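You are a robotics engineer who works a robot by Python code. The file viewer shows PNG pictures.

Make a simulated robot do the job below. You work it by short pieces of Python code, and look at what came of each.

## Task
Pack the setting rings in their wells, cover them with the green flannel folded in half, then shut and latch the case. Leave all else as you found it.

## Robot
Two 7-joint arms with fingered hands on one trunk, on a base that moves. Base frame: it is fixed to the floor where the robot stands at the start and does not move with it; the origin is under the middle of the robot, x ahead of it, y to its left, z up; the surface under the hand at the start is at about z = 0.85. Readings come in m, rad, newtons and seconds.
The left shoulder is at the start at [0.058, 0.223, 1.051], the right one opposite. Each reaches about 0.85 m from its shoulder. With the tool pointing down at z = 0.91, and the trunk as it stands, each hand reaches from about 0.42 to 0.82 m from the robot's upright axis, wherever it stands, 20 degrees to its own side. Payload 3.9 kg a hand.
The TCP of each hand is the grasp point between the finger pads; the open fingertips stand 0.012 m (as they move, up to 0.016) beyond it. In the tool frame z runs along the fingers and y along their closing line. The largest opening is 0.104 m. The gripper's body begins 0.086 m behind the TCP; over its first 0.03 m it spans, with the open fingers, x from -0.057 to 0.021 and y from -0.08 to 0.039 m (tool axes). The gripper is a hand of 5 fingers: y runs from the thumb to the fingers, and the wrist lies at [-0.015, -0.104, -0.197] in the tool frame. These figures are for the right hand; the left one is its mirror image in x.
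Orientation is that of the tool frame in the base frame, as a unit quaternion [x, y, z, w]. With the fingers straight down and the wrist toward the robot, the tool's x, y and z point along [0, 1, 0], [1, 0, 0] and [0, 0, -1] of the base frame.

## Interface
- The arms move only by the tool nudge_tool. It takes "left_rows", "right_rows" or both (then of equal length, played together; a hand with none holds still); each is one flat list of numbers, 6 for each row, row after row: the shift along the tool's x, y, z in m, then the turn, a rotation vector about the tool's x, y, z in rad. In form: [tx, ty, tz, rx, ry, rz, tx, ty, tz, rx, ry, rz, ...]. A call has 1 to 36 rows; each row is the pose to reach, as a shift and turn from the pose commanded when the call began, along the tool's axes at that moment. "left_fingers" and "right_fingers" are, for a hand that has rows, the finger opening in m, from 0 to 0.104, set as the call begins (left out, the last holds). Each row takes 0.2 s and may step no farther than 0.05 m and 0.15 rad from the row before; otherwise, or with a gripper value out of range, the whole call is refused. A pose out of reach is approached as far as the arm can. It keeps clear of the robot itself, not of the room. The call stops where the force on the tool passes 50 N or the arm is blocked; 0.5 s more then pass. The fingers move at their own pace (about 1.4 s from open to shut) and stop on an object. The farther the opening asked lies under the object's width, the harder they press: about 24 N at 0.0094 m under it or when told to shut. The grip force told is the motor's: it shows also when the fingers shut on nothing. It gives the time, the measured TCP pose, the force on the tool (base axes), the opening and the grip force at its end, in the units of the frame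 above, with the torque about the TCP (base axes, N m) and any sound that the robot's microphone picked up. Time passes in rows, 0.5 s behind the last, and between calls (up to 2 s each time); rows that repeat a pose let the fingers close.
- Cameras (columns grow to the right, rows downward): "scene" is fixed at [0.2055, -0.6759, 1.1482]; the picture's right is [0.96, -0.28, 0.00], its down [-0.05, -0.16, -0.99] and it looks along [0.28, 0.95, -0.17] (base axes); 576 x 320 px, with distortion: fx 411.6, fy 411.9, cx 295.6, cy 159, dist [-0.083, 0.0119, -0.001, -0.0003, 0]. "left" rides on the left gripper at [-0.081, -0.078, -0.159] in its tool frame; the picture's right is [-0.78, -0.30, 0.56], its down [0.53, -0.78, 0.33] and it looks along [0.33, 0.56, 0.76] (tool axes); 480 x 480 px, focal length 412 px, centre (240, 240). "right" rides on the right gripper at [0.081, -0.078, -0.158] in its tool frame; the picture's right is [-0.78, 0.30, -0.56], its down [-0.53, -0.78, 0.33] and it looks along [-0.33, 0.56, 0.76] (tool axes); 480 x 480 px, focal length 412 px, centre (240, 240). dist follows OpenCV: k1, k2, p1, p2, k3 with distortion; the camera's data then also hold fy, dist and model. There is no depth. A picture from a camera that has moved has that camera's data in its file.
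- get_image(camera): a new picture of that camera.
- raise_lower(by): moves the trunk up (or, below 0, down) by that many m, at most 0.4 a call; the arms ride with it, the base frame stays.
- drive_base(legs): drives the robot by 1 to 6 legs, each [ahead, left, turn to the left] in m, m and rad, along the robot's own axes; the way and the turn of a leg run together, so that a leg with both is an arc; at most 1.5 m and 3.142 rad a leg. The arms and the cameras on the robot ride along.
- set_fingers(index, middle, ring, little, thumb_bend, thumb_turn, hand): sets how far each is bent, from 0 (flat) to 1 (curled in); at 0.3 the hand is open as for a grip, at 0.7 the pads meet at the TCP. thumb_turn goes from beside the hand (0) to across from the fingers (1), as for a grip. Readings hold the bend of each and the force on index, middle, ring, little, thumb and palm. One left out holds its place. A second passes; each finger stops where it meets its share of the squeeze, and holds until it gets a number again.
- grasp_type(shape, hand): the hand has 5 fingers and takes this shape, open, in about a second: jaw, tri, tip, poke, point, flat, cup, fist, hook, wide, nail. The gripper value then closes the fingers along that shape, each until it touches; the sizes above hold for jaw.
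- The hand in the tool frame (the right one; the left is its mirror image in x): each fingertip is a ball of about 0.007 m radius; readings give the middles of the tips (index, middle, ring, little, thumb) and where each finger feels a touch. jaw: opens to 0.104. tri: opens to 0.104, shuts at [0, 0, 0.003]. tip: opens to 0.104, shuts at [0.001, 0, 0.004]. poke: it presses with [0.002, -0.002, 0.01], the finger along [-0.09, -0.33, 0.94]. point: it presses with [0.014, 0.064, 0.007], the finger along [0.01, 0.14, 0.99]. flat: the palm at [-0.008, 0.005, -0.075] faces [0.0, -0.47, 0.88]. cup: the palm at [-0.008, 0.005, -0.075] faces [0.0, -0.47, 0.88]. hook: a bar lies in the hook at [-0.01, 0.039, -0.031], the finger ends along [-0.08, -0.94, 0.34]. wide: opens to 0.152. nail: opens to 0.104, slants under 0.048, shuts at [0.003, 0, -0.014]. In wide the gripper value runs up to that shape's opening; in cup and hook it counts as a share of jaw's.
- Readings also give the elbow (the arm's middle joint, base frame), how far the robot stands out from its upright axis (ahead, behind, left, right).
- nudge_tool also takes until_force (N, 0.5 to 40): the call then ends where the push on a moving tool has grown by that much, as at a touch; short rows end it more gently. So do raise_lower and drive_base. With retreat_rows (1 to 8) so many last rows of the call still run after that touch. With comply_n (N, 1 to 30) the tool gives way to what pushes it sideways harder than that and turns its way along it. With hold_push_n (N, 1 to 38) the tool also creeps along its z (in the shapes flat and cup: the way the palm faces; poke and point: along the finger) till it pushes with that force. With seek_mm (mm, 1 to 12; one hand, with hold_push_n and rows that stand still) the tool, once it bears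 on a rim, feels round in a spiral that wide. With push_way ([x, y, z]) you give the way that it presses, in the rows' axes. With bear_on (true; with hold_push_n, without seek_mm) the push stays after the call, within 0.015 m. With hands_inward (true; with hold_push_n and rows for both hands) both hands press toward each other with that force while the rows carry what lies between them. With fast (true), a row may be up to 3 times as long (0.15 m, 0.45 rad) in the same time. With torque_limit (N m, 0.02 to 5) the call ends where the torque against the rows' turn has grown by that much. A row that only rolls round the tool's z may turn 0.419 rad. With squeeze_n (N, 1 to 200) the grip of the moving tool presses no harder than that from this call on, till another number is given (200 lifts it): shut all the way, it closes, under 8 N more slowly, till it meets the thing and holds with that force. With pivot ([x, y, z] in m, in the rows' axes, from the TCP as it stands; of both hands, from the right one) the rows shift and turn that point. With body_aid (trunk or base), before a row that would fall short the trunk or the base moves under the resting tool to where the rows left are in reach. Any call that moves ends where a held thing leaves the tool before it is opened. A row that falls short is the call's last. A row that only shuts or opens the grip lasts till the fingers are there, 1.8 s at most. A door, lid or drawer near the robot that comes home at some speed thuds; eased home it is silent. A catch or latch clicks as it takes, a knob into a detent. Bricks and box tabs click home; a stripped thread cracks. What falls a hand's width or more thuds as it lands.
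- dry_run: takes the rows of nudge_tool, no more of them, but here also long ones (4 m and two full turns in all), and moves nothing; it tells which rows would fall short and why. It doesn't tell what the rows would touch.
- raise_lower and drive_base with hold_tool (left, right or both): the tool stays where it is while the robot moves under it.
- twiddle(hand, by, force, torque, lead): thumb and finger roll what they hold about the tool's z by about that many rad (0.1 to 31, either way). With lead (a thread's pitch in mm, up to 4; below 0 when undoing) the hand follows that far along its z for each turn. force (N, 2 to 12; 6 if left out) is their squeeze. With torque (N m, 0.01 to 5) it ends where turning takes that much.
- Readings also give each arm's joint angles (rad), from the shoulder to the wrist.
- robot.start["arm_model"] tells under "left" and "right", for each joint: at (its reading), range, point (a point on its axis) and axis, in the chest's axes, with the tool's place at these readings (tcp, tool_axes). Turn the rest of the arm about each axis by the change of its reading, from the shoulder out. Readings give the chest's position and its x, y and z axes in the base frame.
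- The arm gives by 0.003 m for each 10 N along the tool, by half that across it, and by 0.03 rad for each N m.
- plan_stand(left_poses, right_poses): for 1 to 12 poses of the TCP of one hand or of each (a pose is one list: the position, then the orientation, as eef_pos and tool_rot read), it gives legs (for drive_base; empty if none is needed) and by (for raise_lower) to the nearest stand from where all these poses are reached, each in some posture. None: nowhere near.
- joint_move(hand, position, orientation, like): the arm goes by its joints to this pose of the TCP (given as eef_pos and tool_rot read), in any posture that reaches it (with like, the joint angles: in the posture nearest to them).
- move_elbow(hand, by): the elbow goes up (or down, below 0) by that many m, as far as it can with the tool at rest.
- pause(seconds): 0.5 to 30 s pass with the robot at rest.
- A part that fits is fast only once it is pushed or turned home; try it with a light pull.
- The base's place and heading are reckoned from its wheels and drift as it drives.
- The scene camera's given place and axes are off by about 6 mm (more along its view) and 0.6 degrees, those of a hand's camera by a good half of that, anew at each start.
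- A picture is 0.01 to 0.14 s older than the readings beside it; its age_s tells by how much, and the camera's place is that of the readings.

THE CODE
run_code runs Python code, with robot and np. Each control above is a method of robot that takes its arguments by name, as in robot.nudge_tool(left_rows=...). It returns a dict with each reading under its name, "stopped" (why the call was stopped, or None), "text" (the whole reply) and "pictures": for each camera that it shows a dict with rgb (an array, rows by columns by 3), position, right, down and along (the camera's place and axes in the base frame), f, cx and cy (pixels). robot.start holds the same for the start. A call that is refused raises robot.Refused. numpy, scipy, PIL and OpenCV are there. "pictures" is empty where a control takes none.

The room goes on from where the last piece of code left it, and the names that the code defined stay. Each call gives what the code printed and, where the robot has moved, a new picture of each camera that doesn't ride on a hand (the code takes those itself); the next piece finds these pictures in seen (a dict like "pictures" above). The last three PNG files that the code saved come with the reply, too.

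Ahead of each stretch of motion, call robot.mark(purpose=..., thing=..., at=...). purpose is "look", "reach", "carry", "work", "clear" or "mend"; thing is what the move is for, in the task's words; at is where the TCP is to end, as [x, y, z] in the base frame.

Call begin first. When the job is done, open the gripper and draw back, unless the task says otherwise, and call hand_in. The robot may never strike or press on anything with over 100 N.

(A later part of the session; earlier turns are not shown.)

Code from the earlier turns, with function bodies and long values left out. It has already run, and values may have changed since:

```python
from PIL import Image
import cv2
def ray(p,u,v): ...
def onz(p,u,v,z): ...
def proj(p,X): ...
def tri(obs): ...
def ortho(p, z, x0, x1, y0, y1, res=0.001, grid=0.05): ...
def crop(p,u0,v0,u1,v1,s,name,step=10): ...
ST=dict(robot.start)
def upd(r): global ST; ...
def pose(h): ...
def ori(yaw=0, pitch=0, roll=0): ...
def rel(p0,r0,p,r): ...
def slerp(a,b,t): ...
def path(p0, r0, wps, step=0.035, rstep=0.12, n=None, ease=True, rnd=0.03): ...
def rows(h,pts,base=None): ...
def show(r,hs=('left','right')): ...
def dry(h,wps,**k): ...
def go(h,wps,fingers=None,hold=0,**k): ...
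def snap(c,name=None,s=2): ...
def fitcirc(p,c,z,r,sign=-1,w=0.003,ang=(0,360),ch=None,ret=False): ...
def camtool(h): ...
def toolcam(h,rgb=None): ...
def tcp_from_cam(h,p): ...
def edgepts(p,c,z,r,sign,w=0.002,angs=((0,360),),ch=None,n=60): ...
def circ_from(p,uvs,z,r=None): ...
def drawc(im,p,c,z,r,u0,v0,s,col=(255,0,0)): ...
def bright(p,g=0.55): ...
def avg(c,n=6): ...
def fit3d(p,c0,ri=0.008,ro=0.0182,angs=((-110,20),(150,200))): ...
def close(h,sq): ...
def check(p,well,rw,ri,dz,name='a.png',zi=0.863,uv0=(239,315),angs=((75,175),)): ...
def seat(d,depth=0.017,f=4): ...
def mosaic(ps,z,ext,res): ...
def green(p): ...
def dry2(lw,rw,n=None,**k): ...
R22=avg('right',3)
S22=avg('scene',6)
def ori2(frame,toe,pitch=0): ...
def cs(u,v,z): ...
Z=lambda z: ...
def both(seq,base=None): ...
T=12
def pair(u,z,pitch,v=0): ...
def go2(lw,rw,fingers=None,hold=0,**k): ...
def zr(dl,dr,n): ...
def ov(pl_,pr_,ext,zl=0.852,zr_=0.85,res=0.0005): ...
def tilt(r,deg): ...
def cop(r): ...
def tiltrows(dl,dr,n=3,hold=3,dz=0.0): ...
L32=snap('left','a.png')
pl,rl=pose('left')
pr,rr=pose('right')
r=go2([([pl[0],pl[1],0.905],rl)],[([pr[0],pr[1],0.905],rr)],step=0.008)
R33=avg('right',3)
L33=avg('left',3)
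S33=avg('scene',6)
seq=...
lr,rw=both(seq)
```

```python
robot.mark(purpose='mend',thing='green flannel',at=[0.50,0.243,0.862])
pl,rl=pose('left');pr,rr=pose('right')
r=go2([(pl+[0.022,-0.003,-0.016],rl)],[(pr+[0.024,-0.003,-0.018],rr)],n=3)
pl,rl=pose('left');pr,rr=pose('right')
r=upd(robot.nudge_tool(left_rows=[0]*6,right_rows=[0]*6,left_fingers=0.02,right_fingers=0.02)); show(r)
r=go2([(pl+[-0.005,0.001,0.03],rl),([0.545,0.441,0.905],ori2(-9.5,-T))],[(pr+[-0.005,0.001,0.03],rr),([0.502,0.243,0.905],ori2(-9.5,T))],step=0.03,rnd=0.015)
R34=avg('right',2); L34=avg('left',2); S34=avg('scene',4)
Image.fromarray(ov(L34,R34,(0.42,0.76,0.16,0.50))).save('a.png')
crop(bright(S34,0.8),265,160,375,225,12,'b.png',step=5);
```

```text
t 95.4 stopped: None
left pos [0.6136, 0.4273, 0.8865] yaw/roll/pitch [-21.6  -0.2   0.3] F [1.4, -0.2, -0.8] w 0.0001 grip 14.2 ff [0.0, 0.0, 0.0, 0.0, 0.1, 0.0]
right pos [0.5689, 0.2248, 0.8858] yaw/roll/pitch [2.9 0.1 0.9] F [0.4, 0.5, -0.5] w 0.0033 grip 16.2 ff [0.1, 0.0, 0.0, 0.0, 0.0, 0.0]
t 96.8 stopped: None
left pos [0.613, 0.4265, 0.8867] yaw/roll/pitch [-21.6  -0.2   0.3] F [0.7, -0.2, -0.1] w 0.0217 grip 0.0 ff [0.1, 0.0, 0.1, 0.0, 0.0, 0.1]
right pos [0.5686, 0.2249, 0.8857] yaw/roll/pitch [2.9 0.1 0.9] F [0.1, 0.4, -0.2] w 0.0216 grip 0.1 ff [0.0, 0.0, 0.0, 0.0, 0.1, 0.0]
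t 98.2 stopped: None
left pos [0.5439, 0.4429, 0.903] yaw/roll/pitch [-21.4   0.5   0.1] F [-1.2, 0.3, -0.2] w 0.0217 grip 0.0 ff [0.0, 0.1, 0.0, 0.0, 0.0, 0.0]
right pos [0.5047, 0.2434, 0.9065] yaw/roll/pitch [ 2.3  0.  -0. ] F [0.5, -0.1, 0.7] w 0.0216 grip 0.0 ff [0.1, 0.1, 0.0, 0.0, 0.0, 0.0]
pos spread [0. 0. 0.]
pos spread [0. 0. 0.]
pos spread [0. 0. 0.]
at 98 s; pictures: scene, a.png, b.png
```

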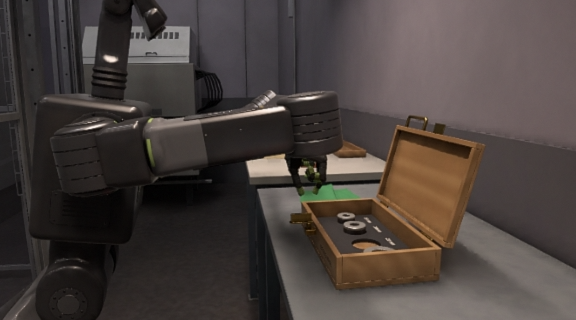

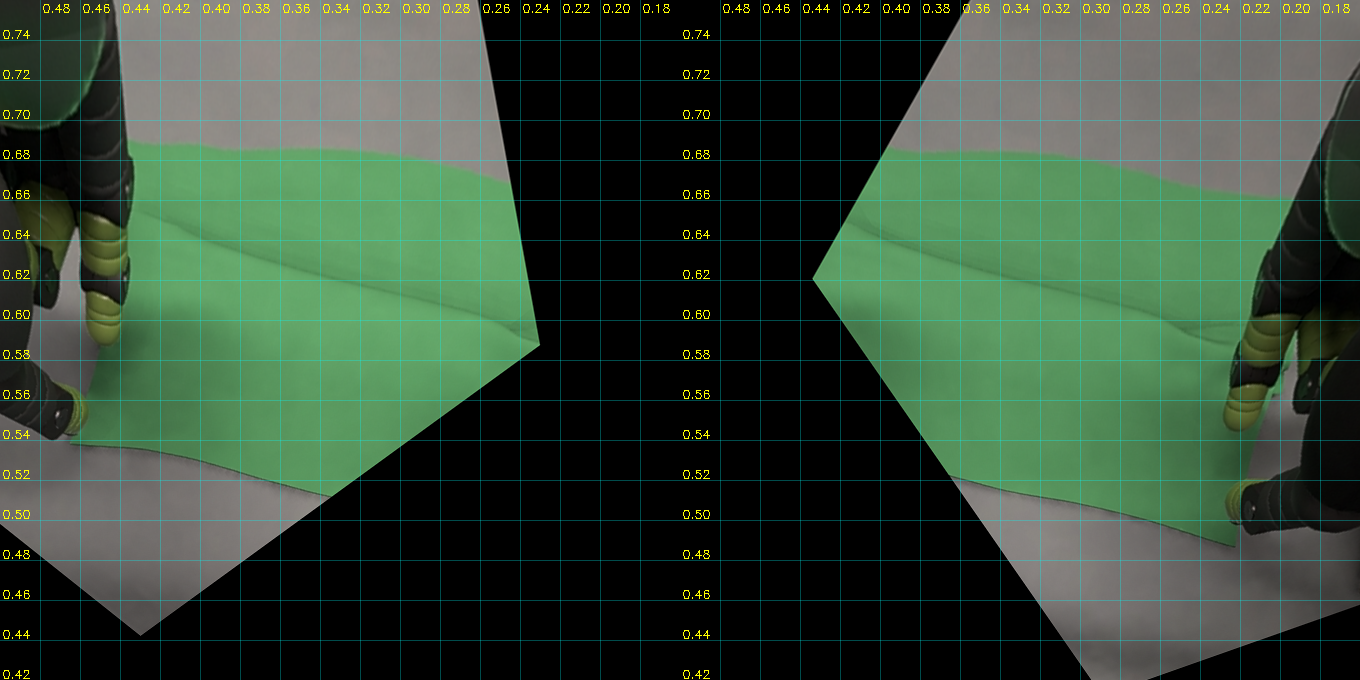

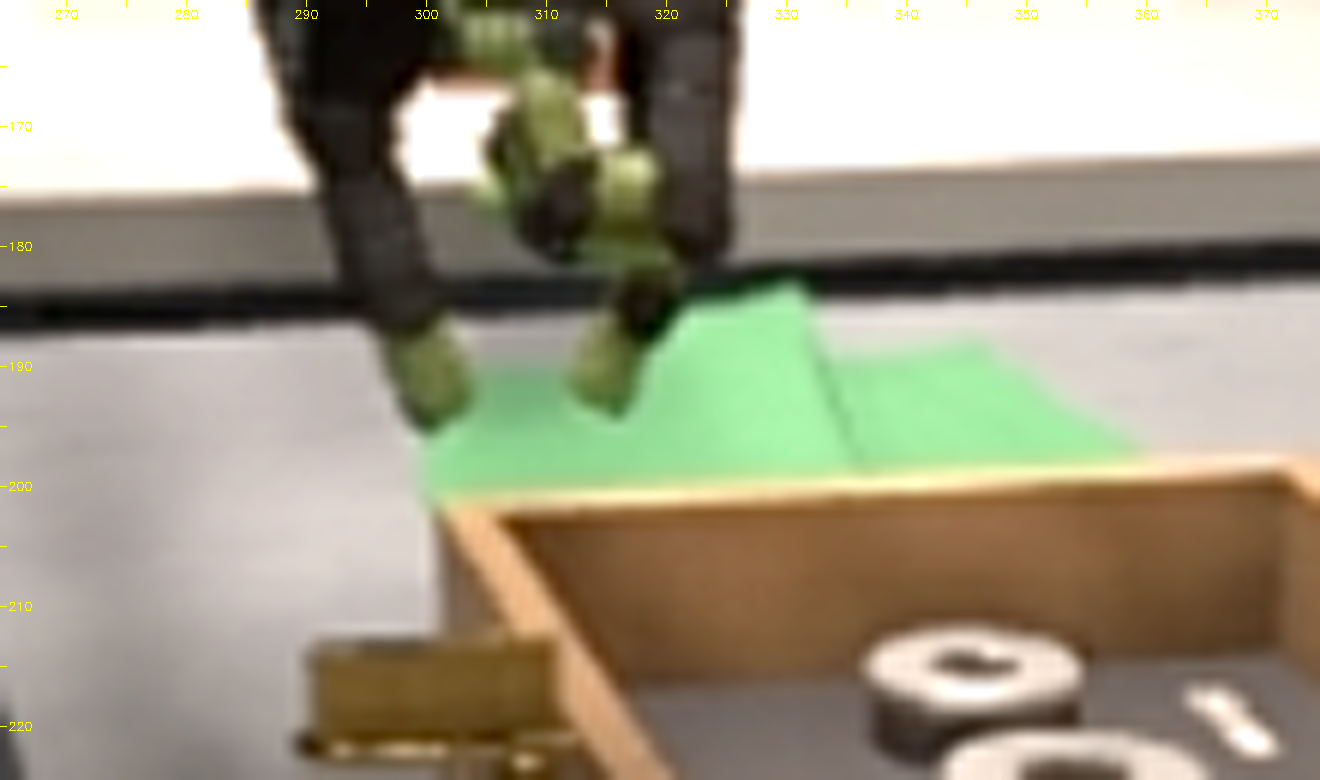

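```python
ol=tilt(ori2(-9.5,-T),-2.5); orr=tilt(ori2(-9.5,T),-2.5)
r=go2([([0.570,0.431,0.864],ol)],[([0.519,0.246,0.864],orr)],step=0.015)
assert r['stopped'] is None
D=-np.array([np.cos(np.radians(-8)),np.sin(np.radians(-8)),0])
pl,rl=pose('left');pr,rr=pose('right')
r=upd(robot.nudge_tool(**zr(0.001,0.001,3),hold_push_n=3)); show(r); cop(r)
pl,rl=pose('left');pr,rr=pose('right')
r=go2([(pl+D*0.102,rl)],[(pr+D*0.083,rr)],n=12,hold_push_n=3)
R35=avg('right',2); L35=avg('left',2); S35=avg('scene',4)
Image.fromarray(ov(L35,R35,(0.38,0.72,0.16,0.50))).save('a.png')
crop(bright(S35,0.8),255,160,375,235,11,'b.png',step=5);
```

```text
t 100.4 stopped: None
left pos [0.5699, 0.4295, 0.8645] yaw/roll/pitch [-21.5  -0.6   2.1] F [-0.6, -0.6, -0.8] w 0.0217 grip 0.0 ff [0.0, 0.0, 0.1, 0.1, 0.0, 0.0]
right pos [0.518, 0.2438, 0.8625] yaw/roll/pitch [2.4 0.  2.5] F [-0.1, 0.2, 2.4] w 0.0207 grip 0.2 ff [0.0, 0.1, 0.0, 0.0, 0.1, 0.1]
t 101.2 stopped: None
left pos [0.5691, 0.4294, 0.8633] yaw/roll/pitch [-21.5  -0.6   2.3] F [-1.2, -0.4, 4.4] w 0.0218 grip 0.1 ff [0.0, 0.0, 0.0, 0.0, 0.1, 0.0]
right pos [0.5179, 0.2436, 0.8624] yaw/roll/pitch [2.6 0.1 2.3] F [-1.3, 0.5, 3.1] w 0.0203 grip 0.0 ff [0.0, 0.1, 0.0, 0.0, 0.1, 0.0]
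left F tool [-0.0753 -0.6212 -2.2655] M tool [ 0.1039 -0.0082 -0.0114] centre of push y -0.0459 tips [0.0001, 0.0181, 0.0035] [-0.0003, -0.0178, 0.003]
right F tool [ 0.3932 -1.1101 -3.3959] M tool [ 0.0508 -0.0181  0.0094] centre of push y -0.015 tips [-0.0004, 0.0161, 0.0033] [-0.0002, -0.0179, 0.0032]
t 104.2 stopped: None
left pos [0.4699, 0.4435, 0.8635] yaw/roll/pitch [-21.5  -0.4   2.5] F [2.8, 0.2, 4.4] w 0.0185 grip 0.0 ff [0.1, 0.1, 0.1, 0.0, 0.4, 0.1]
right pos [0.4359, 0.2542, 0.8637] yaw/roll/pitch [2.5 0.1 2.6] F [3.5, -0.7, 5.5] w 0.0223 grip 0.0 ff [0.0, 0.0, 0.0, 0.0, 0.1, 0.0]
left_touch [None, None, None, None, [-0.0035, -0.0231, 0.0127]]
pos spread [0. 0. 0.]
pos spread [0. 0. 0.]
pos spread [0. 0. 0.]
at 104 s; pictures: scene, a.png, b.png
```

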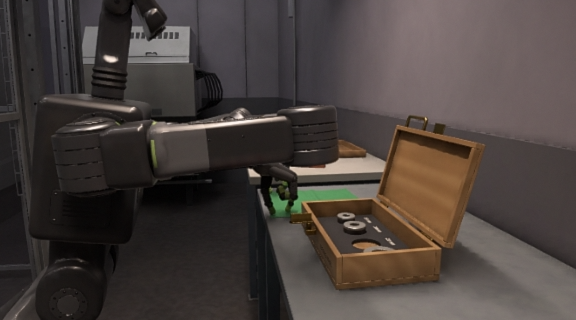

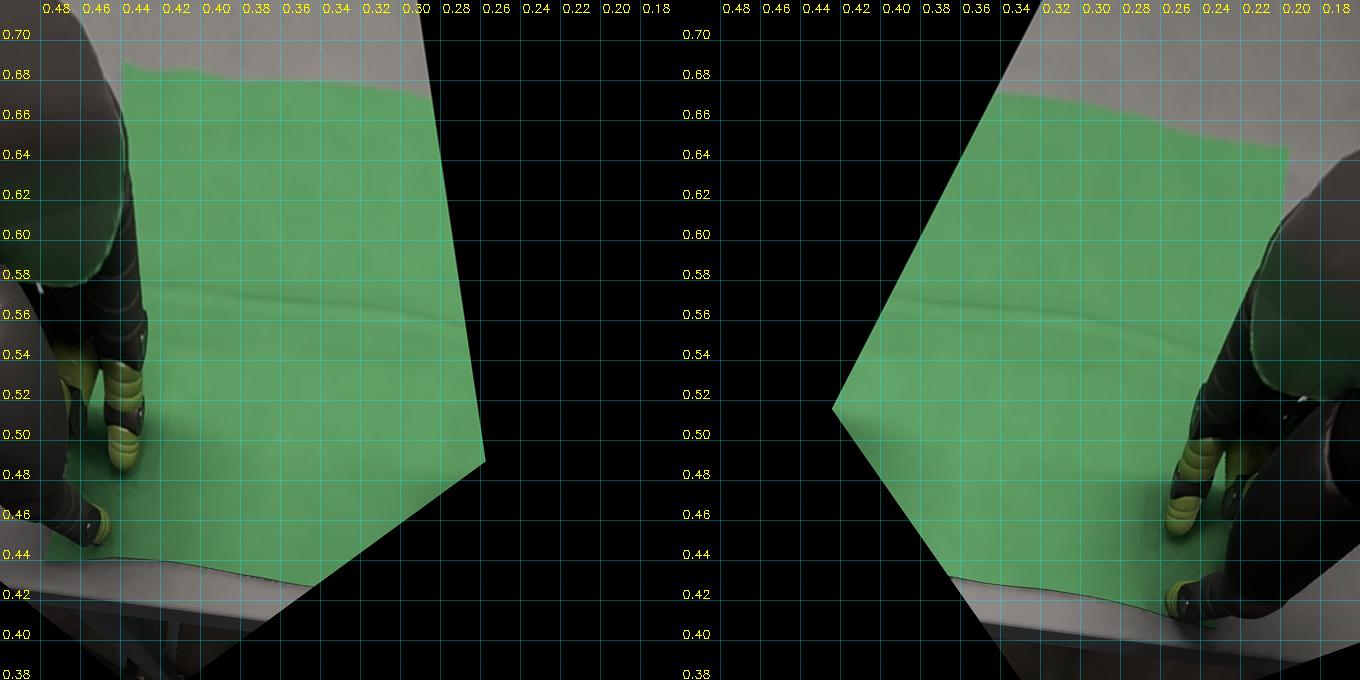

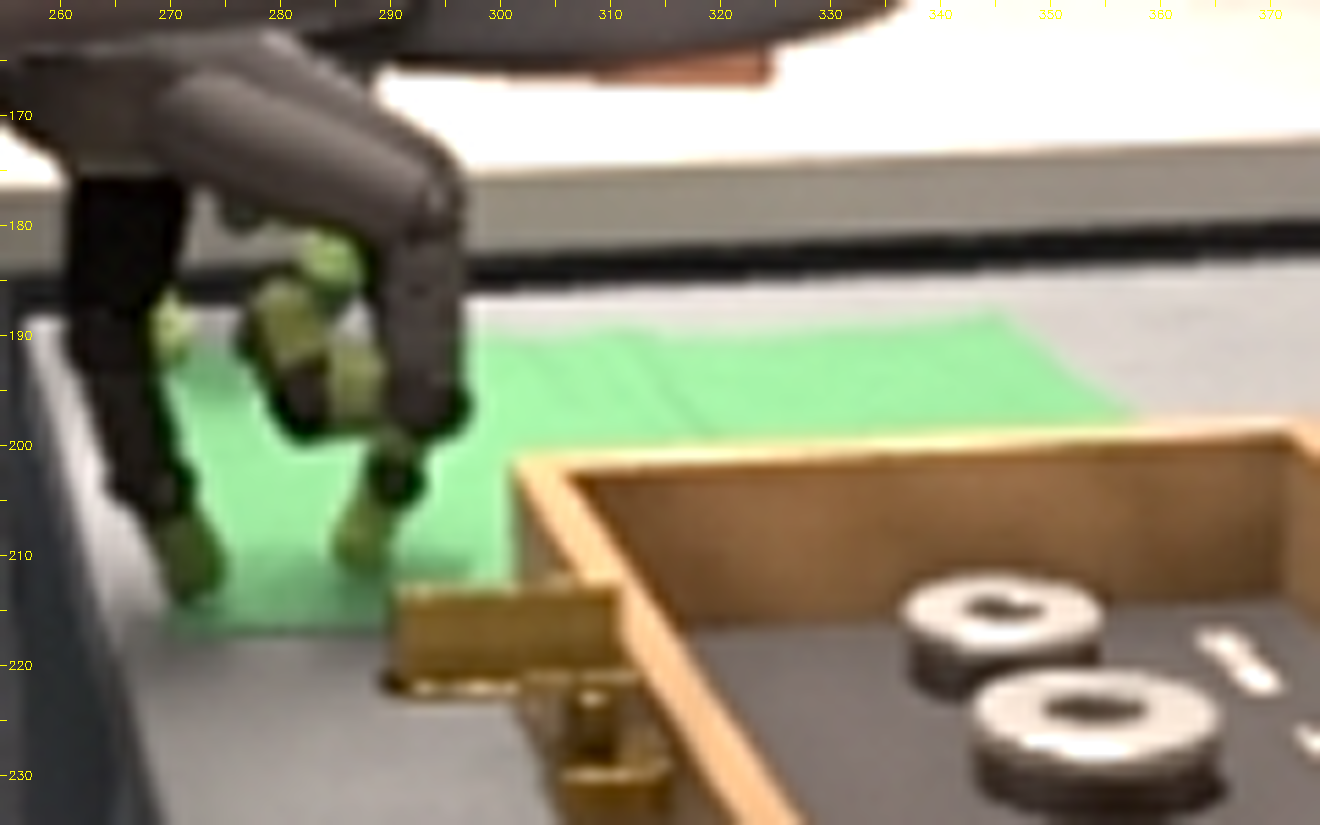

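```python
FY=-8.0; Uc=np.array([np.cos(np.radians(FY)),np.sin(np.radians(FY)),0]); Vc=np.array([-Uc[1],Uc[0],0])
T=8
MR=np.array([0.526,0.234,0]); ML=np.array([0.5625,0.4365,0])
XR=MR+0.026*Uc; XL=ML+0.026*Uc
ol=tilt(ori2(FY,-T),-2.5); orr=tilt(ori2(FY,T),-2.5)
lat=0.052*np.sin(np.radians(T))
AR=XR+lat*Vc; AL=XL-lat*Vc
lr,rw=both([((AL+Z(0.88),ol),(AR+Z(0.88),orr)),((AL+Z(0.864),ol),(AR+Z(0.864),orr))]); t=robot.dry_run(left_rows=lr,right_rows=rw)['text']; print(t)
if 'every row' in t:
    robot.mark(purpose='reach',thing='green flannel',at=list(XR+Z(0.863)))
    pl,rl=pose('left');pr,rr=pose('right')
    r=go2([(pl+Z(0.016)+0.004*Uc,rl)],[(pr+Z(0.016)+0.004*Uc,rr)],n=2,ease=False)
    r=go2([(AL+Z(0.885)-0.03*Uc,ol),(AL+Z(0.872),ol)],[(AR+Z(0.885)-0.03*Uc,orr),(AR+Z(0.872),orr)],n=7,fingers=0.104,rnd=0.015)
    print(r['left_fingertips'],r['right_fingertips'])
    R36=avg('right',2); L36=avg('left',2)
    ims=[]
    for h,p,zc in [('left',L36,0.852),('right',R36,0.849)]:
        t,tr=tcp_from_cam(h,p); print(h,t)
        ext=(0.42,0.72,0.17,0.50); im=ortho(p,zc,*ext,res=0.0005,grid=0.02)
        for f in list(np.array(ST[h+'_fingertips'])[[0,4]])+[np.zeros(3)]:
            X=t+tr.apply(f); cv2.circle(im,(int((ext[3]-X[1])/0.0005),int((ext[1]-X[0])/0.0005)),14,(255,0,0),1); print(X)
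        ims.append(im)
    Image.fromarray(np.hstack(ims)).save('a.png')
```

```text
every row is in reach
left fingertips at the last pose, as now bent (base frame): [[0.603, 0.421, 0.858], [0.583, 0.435, 0.908], [0.584, 0.452, 0.916], [0.586, 0.463, 0.923], [0.568, 0.431, 0.857]]
right fingertips at the last pose, as now bent (base frame): [[0.569, 0.239, 0.859], [0.546, 0.23, 0.91], [0.542, 0.214, 0.917], [0.541, 0.202, 0.924], [0.531, 0.239, 0.859]]
t 105.1 stopped: None
left pos [0.4735, 0.4422, 0.8767] yaw/roll/pitch [-21.5  -0.6   2.3] F [0.1, -0.4, 0.1] w 0.0219 grip 0.1 ff [0.0, 0.0, 0.0, 0.0, 0.0, 0.0]
right pos [0.4395, 0.2542, 0.8778] yaw/roll/pitch [2.6 0.1 2.6] F [-1.2, -0.3, 0.0] w 0.0213 grip 0.0 ff [0.0, 0.0, 0.1, 0.1, 0.1, 0.0]
t 107.1 stopped: None
left pos [0.5861, 0.426, 0.872] yaw/roll/pitch [-15.9   0.2   2.4] F [0.1, -0.7, 0.1] w 0.0976 grip 0.0 ff [0.1, 0.0, 0.0, 0.0, 0.1, 0.0]
right pos [0.5526, 0.2391, 0.8724] yaw/roll/pitch [0.2 0.2 2.7] F [-0.2, -0.7, -0.2] w 0.0981 grip 0.0 ff [0.0, 0.0, 0.1, 0.1, 0.0, 0.1]
[[0.0009, 0.0582, 0.0015], [0.0082, -0.0037, -0.0469], [0.0252, -0.0074, -0.0552], [0.0362, -0.0082, -0.061], [-0.0004, -0.0595, 0.0018]] [[-0.0001, 0.0597, 0.002], [-0.0094, -0.004, -0.0483], [-0.0257, -0.0064, -0.0552], [-0.0371, -0.0078, -0.0619], [-0.0002, -0.0598, 0.0002]]
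pos spread [0.0001 0.     0.    ]
pos spread [0. 0. 0.]
left [0.5852 0.4237 0.8721]
[0.6414 0.4085 0.8732]
[0.528  0.4398 0.8677]
[0.5852 0.4237 0.8721]
right [0.5543 0.239  0.873 ]
[0.614  0.239  0.8736]
[0.4946 0.2386 0.8701]
[0.5543 0.239  0.873 ]
at 107 s; pictures: scene, a.png
```

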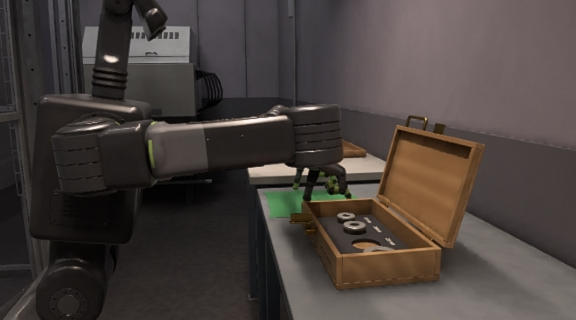

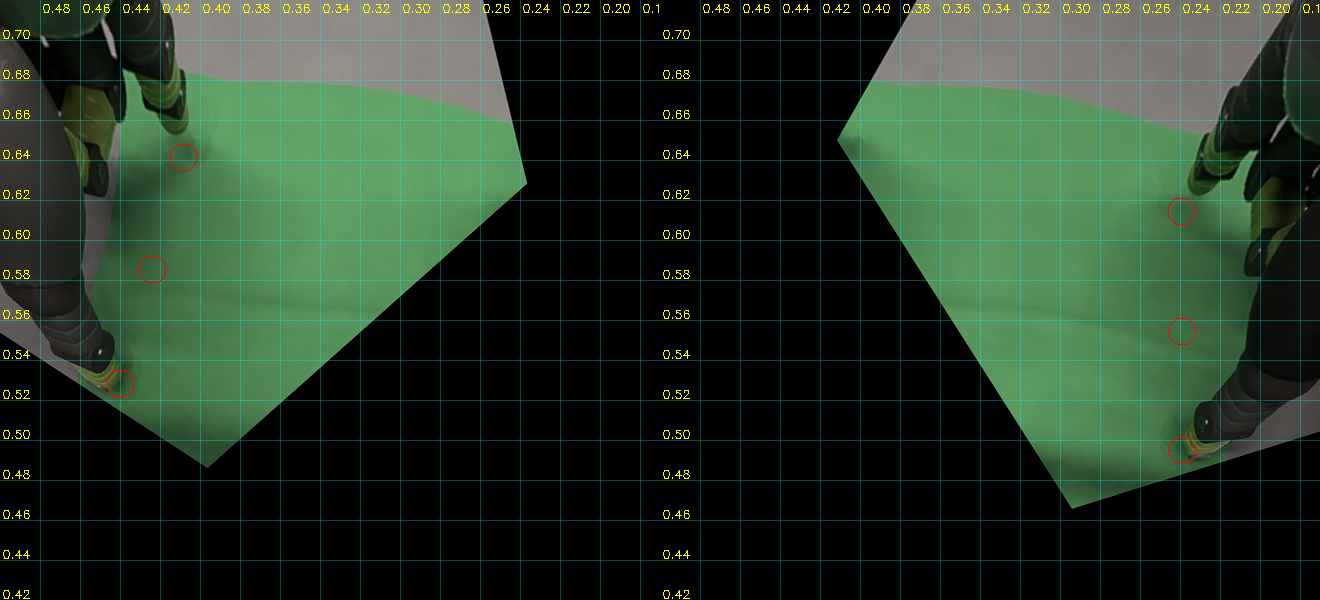

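```python
robot.mark(purpose='work',thing='green flannel',at=list(XR+Z(0.862)))
pl,rl=pose('left');pr,rr=pose('right')
r=go2([([pl[0],pl[1],0.8635],rl)],[([pr[0]-0.002,pr[1],0.862],rr)],n=3,hold=4,hold_push_n=4); cop(r)
assert r['stopped'] is None and min(r['left_mean force'][2],r['right_mean force'][2],r['left_wrist_force'][2],r['right_wrist_force'][2])>1.0
pl,rl=pose('left');pr,rr=pose('right')
r=go2([(pl+lat*Vc-Z(0.0005),rl)],[(pr-lat*Vc-Z(0.0005),rr)],n=7,hold=4,ease=False,fingers=0.0,squeeze_n=14); cop(r)
R37=avg('right',2); L37=avg('left',2); S37=avg('scene',4)
Image.fromarray(ov(L37,R37,(0.40,0.72,0.16,0.50))).save('a.png')
Image.fromarray(np.hstack([cv2.resize(x['rgb'],None,fx=1.5,fy=1.5,interpolation=cv2.INTER_CUBIC) for x in (L37,R37)])).save('b.png')
crop(bright(S37,0.8),255,160,375,235,11,'c.png',step=5);
```

```text
t 109.3 stopped: None
left pos [0.5864, 0.4267, 0.8616] yaw/roll/pitch [-16.1   0.2   2.3] F [0.6, -0.2, 3.3] w 0.0972 grip 0.0 ff [0.1, 0.0, 0.0, 0.0, 0.1, 0.0]
right pos [0.5512, 0.2396, 0.8608] yaw/roll/pitch [0.3 0.2 2.4] F [-1.8, -1.2, 2.8] w 0.0952 grip 0.0 ff [0.0, 0.0, 0.0, 0.1, 0.2, 0.0]
left F tool [ 0.5646  1.3443 -5.6174] M tool [0.1276 0.0435 0.0724] centre of push y -0.0227 tips [0.0009, 0.0582, 0.0015] [-0.0006, -0.0579, 0.0011]
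right F tool [-0.2231  1.1277 -5.3192] M tool [ 0.1502 -0.0183 -0.0201] centre of push y -0.0282 tips [-0.0001, 0.0597, 0.002] [0.0001, -0.0585, 0.0004]
t 112.1 stopped: None
left pos [0.5868, 0.4309, 0.8616] yaw/roll/pitch [-15.8   0.2   2.3] F [-0.4, -3.2, 6.4] w 0.0546 grip 0.1 ff [0.0, 0.0, 0.1, 0.1, 0.2, 0.1]
right pos [0.5495, 0.2332, 0.861] yaw/roll/pitch [0.  0.6 2.2] F [0.9, 4.7, 5.5] w 0.0569 grip 0.1 ff [0.0, 0.0, 0.0, 0.0, 0.3, 0.0]
right_touch [None, None, None, None, [0.0048, -0.0561, 0.0098]]
left F tool [-2.7089  0.2368 -6.1326] M tool [ 0.2367 -0.0411 -0.1311] centre of push y -0.0386 tips [0.0002, 0.0206, 0.0051] [-0.0042, -0.0542, 0.0015]
right F tool [ 3.0761  0.5264 -5.6439] M tool [0.2288 0.0353 0.1237] centre of push y -0.0405 tips [0.0, 0.0211, 0.0056] [0.0051, -0.0562, 0.0017]
pos spread [0. 0. 0.]
pos spread [0. 0. 0.]
pos spread [0. 0. 0.]
at 112 s; pictures: scene, a.png, b.png, c.png
```

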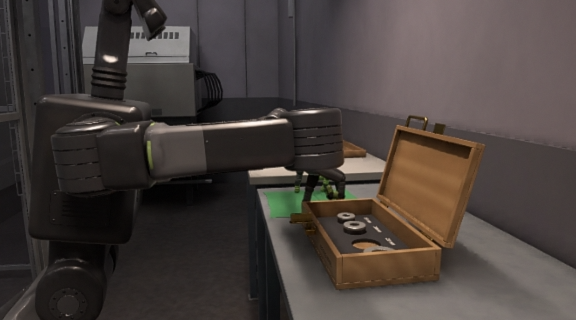

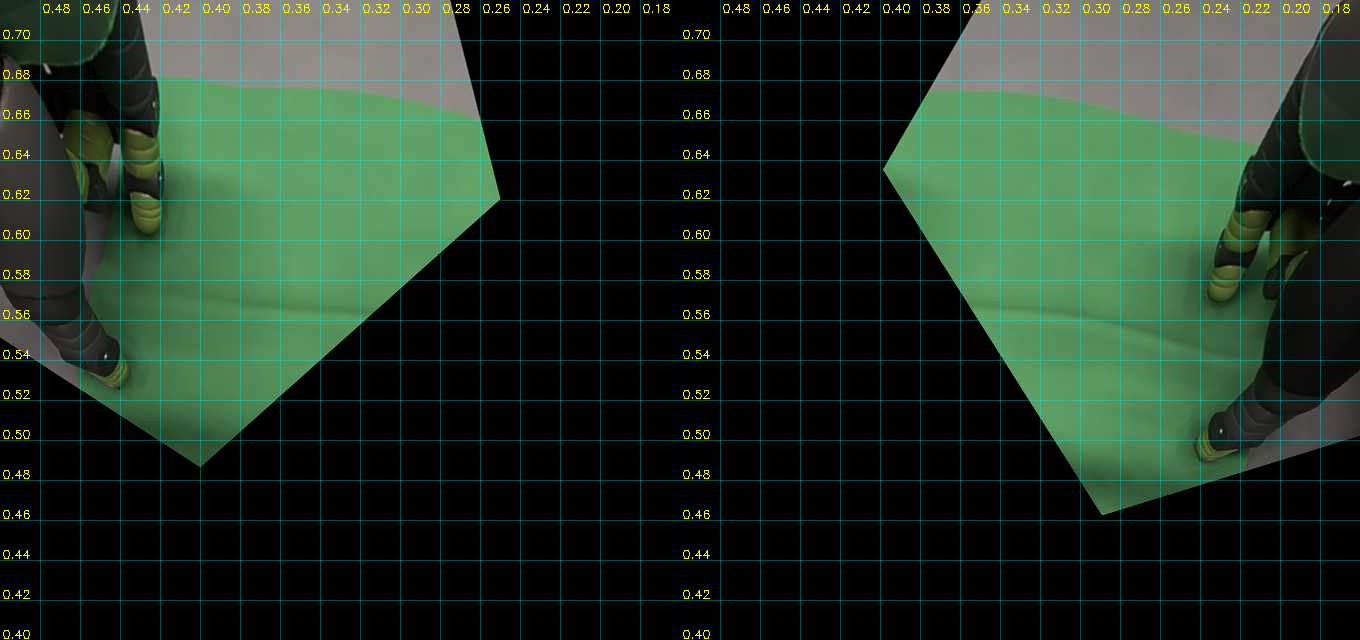

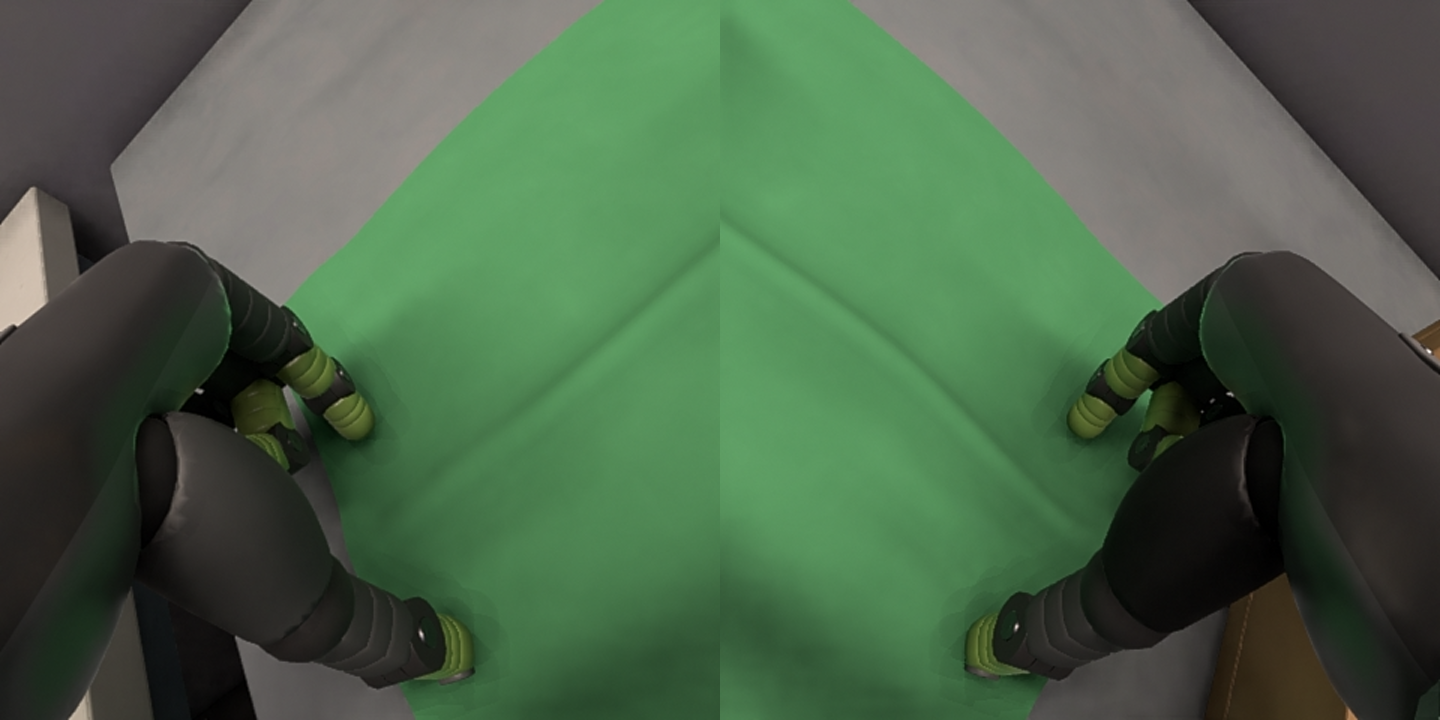

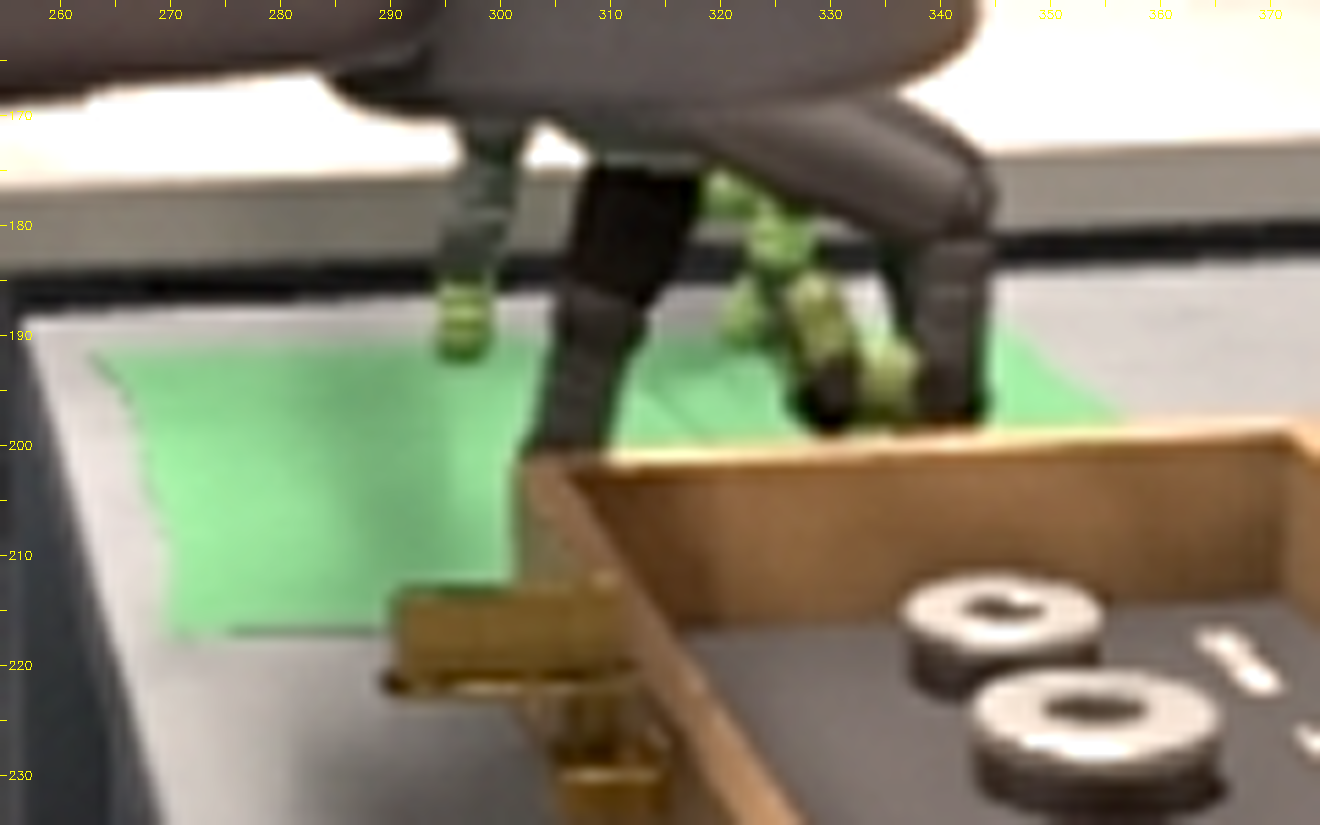

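```python
def about(h,pt,deg):
    p,r_=pose(h); P_=p+r_.apply(pt); r2=tilt(r_,deg); return (P_-r2.apply(pt),r2)
a=about('left',np.array([0,-0.054,0.009]),-2); b=about('right',np.array([0,-0.056,0.009]),-2)
r=go2([a],[b],n=2,hold=6,ease=False); cop(r)
R38=snap('right'); L38=snap('left')
Image.fromarray(np.hstack([cv2.resize(x['rgb'],None,fx=1.5,fy=1.5,interpolation=cv2.INTER_CUBIC) for x in (L38,R38)])).save('b.png')
```

```text
t 114.2 stopped: None
left pos [0.5843, 0.432, 0.8644] yaw/roll/pitch [-16.1   0.    4.2] F [-6.1, -0.5, 7.5] w 0.0207 grip 13.9 ff [0.1, 0.1, 0.0, 0.1, 0.0, 0.0]
right pos [0.5464, 0.2304, 0.8642] yaw/roll/pitch [0.  0.1 4.1] F [-4.4, 0.2, 7.2] w 0.0076 grip 13.3 ff [0.0, 0.0, 0.0, 0.0, 0.1, 0.0]
left F tool [-1.7375 -2.2863 -7.3964] M tool [ 0.3997 -0.0158 -0.0812] centre of push y -0.054 tips [-0.0017, 0.0005, 0.003] [-0.001, -0.0387, 0.0032]
right F tool [ 1.9305 -2.4528 -7.5436] M tool [ 0.18   -0.0399 -0.0026] centre of push y -0.0239 tips [0.0037, -0.0099, -0.0011] [0.0002, -0.0243, 0.0019]
at 114 s; pictures: scene, b.png
```

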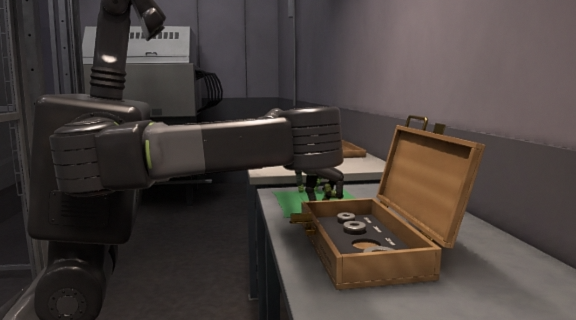

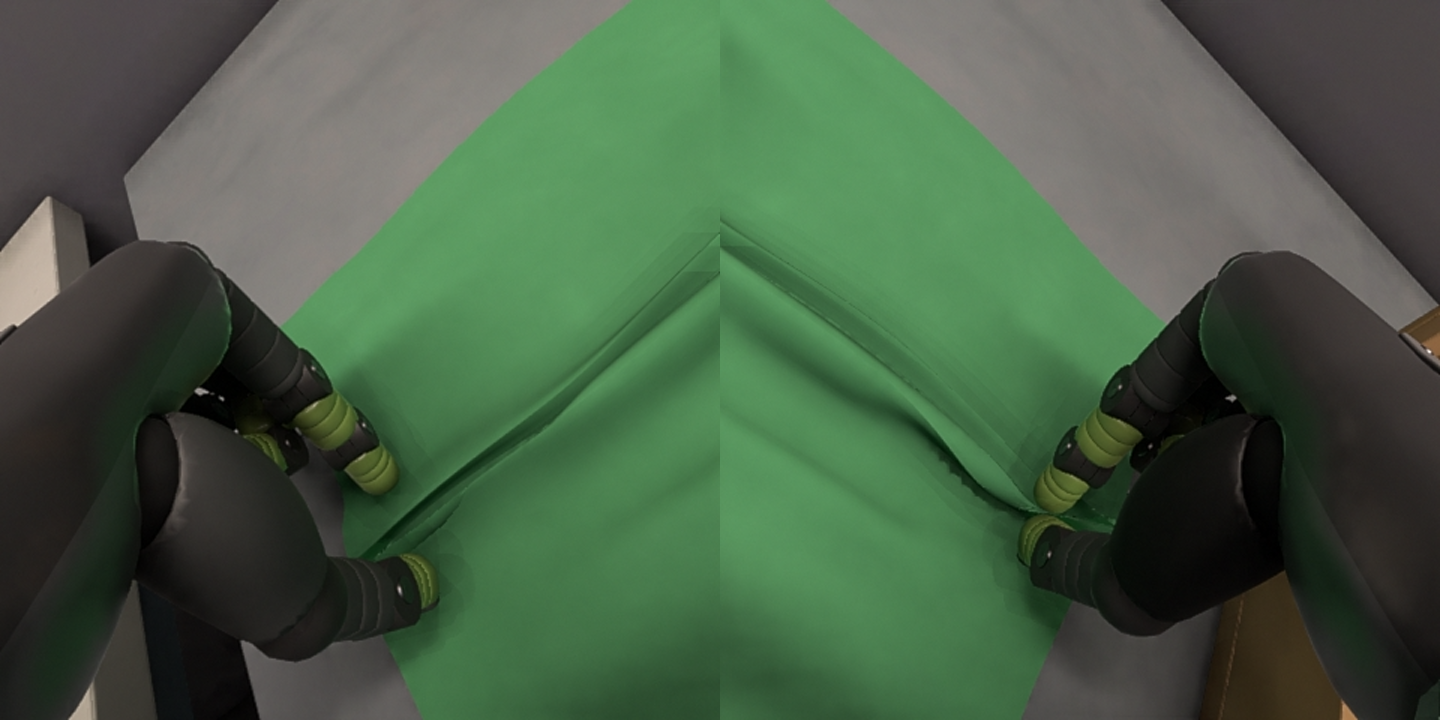

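```python
def halves(name='a.png'):
    Rn=avg('right',2); Ln=avg('left',2); Sn=avg('scene',4); ims=[]
    for h,p,zc in [('left',Ln,0.852),('right',Rn,0.849)]:
        t,tr=tcp_from_cam(h,p)
        ext=(0.42,0.72,0.17,0.50); im=ortho(p,zc,*ext,res=0.0005,grid=0.02)
        for f in np.array(ST[h+'_fingertips'])[[0,4]]:
            X=t+tr.apply(f); cv2.circle(im,(int((ext[3]-X[1])/0.0005),int((ext[1]-X[0])/0.0005)),14,(255,0,0),1); print(h,X)
        ims.append(im)
    Image.fromarray(np.hstack(ims)).save(name)
    Image.fromarray(np.hstack([ortho(x,0.856,0.38,0.72,0.17,0.5,res=0.0005,grid=0.02) for x in (S37,Sn)])).save('c.png')
    Image.fromarray(np.hstack([crop(bright(Ln,0.8),190,260,370,420,4,'b.png'),crop(bright(Rn,0.8),110,260,290,420,4,'b.png')])).save('b.png')
    return Ln,Rn,Sn
L39,R39,S39=halves()
```

```text
pos spread [0. 0. 0.]
pos spread [0. 0. 0.]
pos spread [0. 0. 0.]
left [0.5848 0.4277 0.8601]
left [0.5475 0.4394 0.857 ]
right [0.54   0.2357 0.8634]
right [0.5258 0.2322 0.8593]
at 115 s; pictures: a.png, c.png, b.png
```

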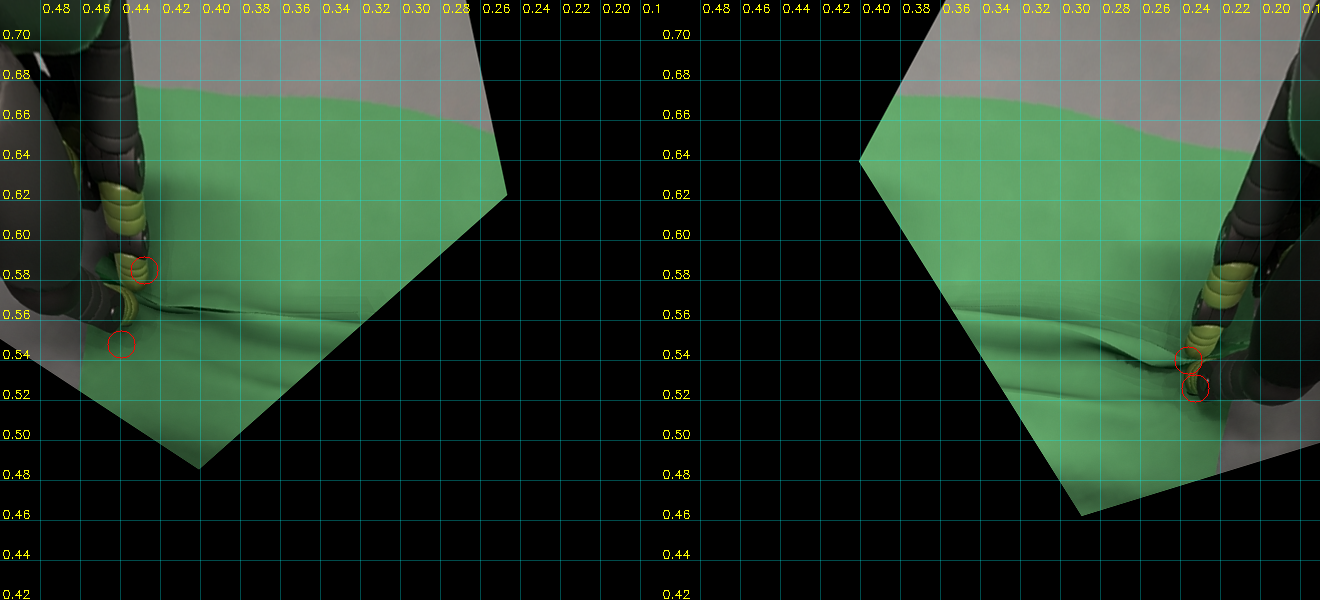

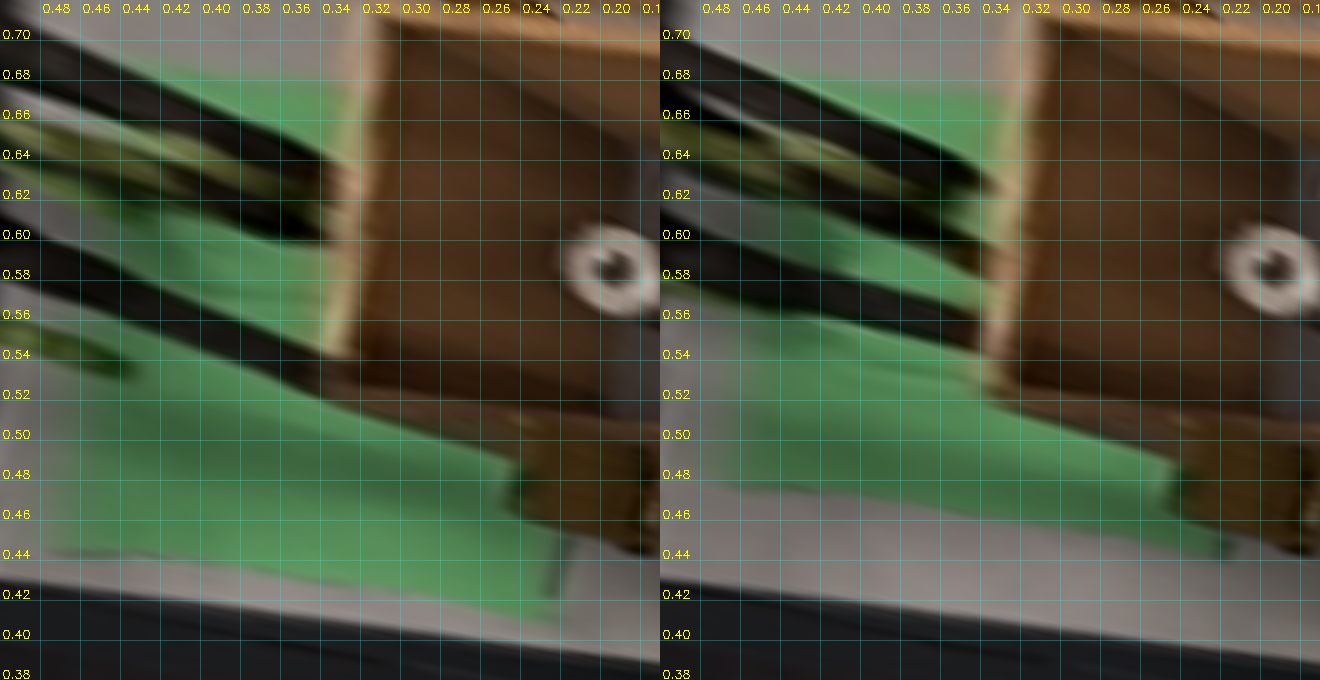

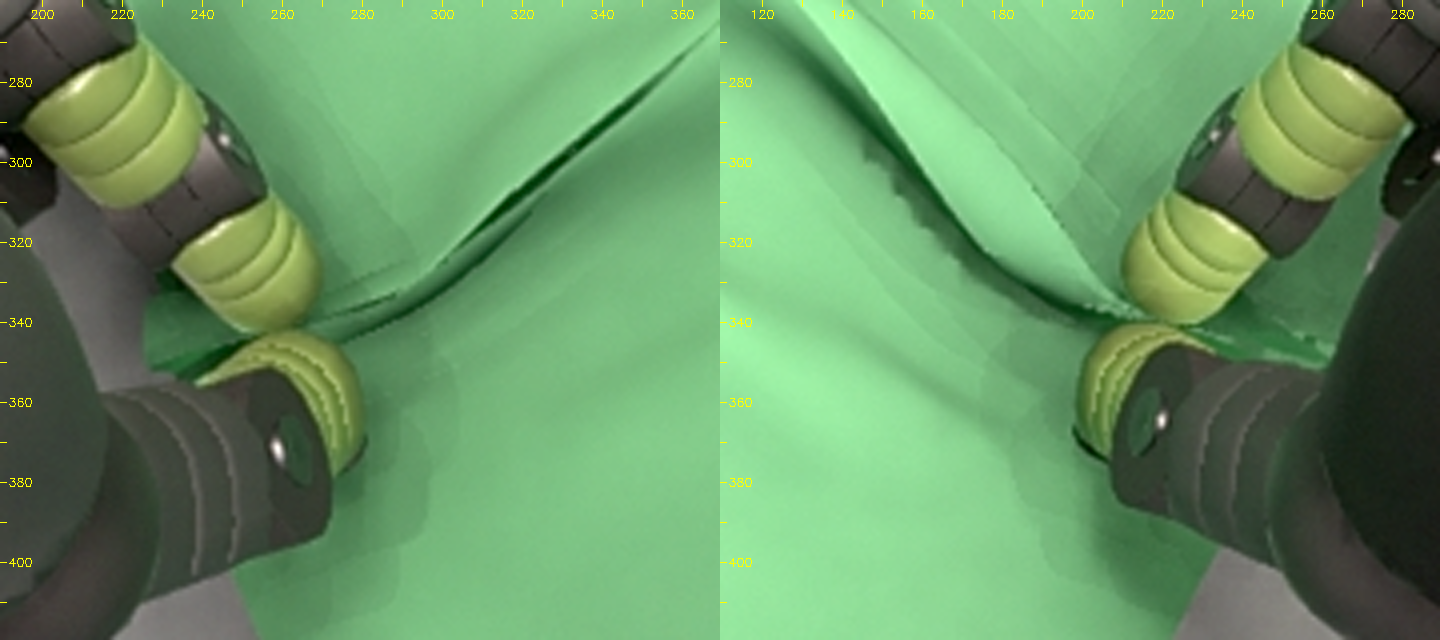

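```python
robot.mark(purpose='work',thing='green flannel',at=[0.546,0.23,0.905])
pl,rl=pose('left');pr,rr=pose('right')
r=go2([(pl+Z(0.04),rl)],[(pr+Z(0.04),rr)],step=0.007); print(r['left_fingertips'],r['right_fingertips'])
L40,R40,S40=halves()
crop(bright(S40,0.8),255,160,375,235,11,'c.png',step=5);
```

```text
t 116.7 stopped: None
left pos [0.5864, 0.4312, 0.8995] yaw/roll/pitch [-16.2  -0.    4.6] F [0.2, -0.2, -0.3] w 0.0044 grip 13.8 ff [0.0, 0.1, 0.0, 0.0, 0.1, 0.0]
right pos [0.5497, 0.2327, 0.9027] yaw/roll/pitch [-0.1 -0.1  4.8] F [0.3, -0.3, -1.0] w 0.0015 grip 13.8 ff [0.0, 0.0, 0.0, 0.0, 0.0, 0.1]
[[-0.0018, -0.0038, 0.0014], [0.0083, -0.0024, -0.059], [0.025, -0.0043, -0.0652], [0.0369, -0.0049, -0.0702], [-0.0003, -0.0182, 0.0023]] [[0.0048, -0.0069, 0.0002], [-0.0083, -0.0017, -0.058], [-0.0248, -0.0061, -0.0649], [-0.0368, -0.0063, -0.0701], [0.0005, -0.0207, 0.0037]]
pos spread [0. 0. 0.]
pos spread [0. 0. 0.]
pos spread [0. 0. 0.]
left [0.5822 0.4298 0.8985]
left [0.5689 0.4352 0.8964]
right [0.5434 0.2357 0.9024]
right [0.53   0.2314 0.8978]
at 117 s; pictures: scene, a.png, b.png, c.png
```

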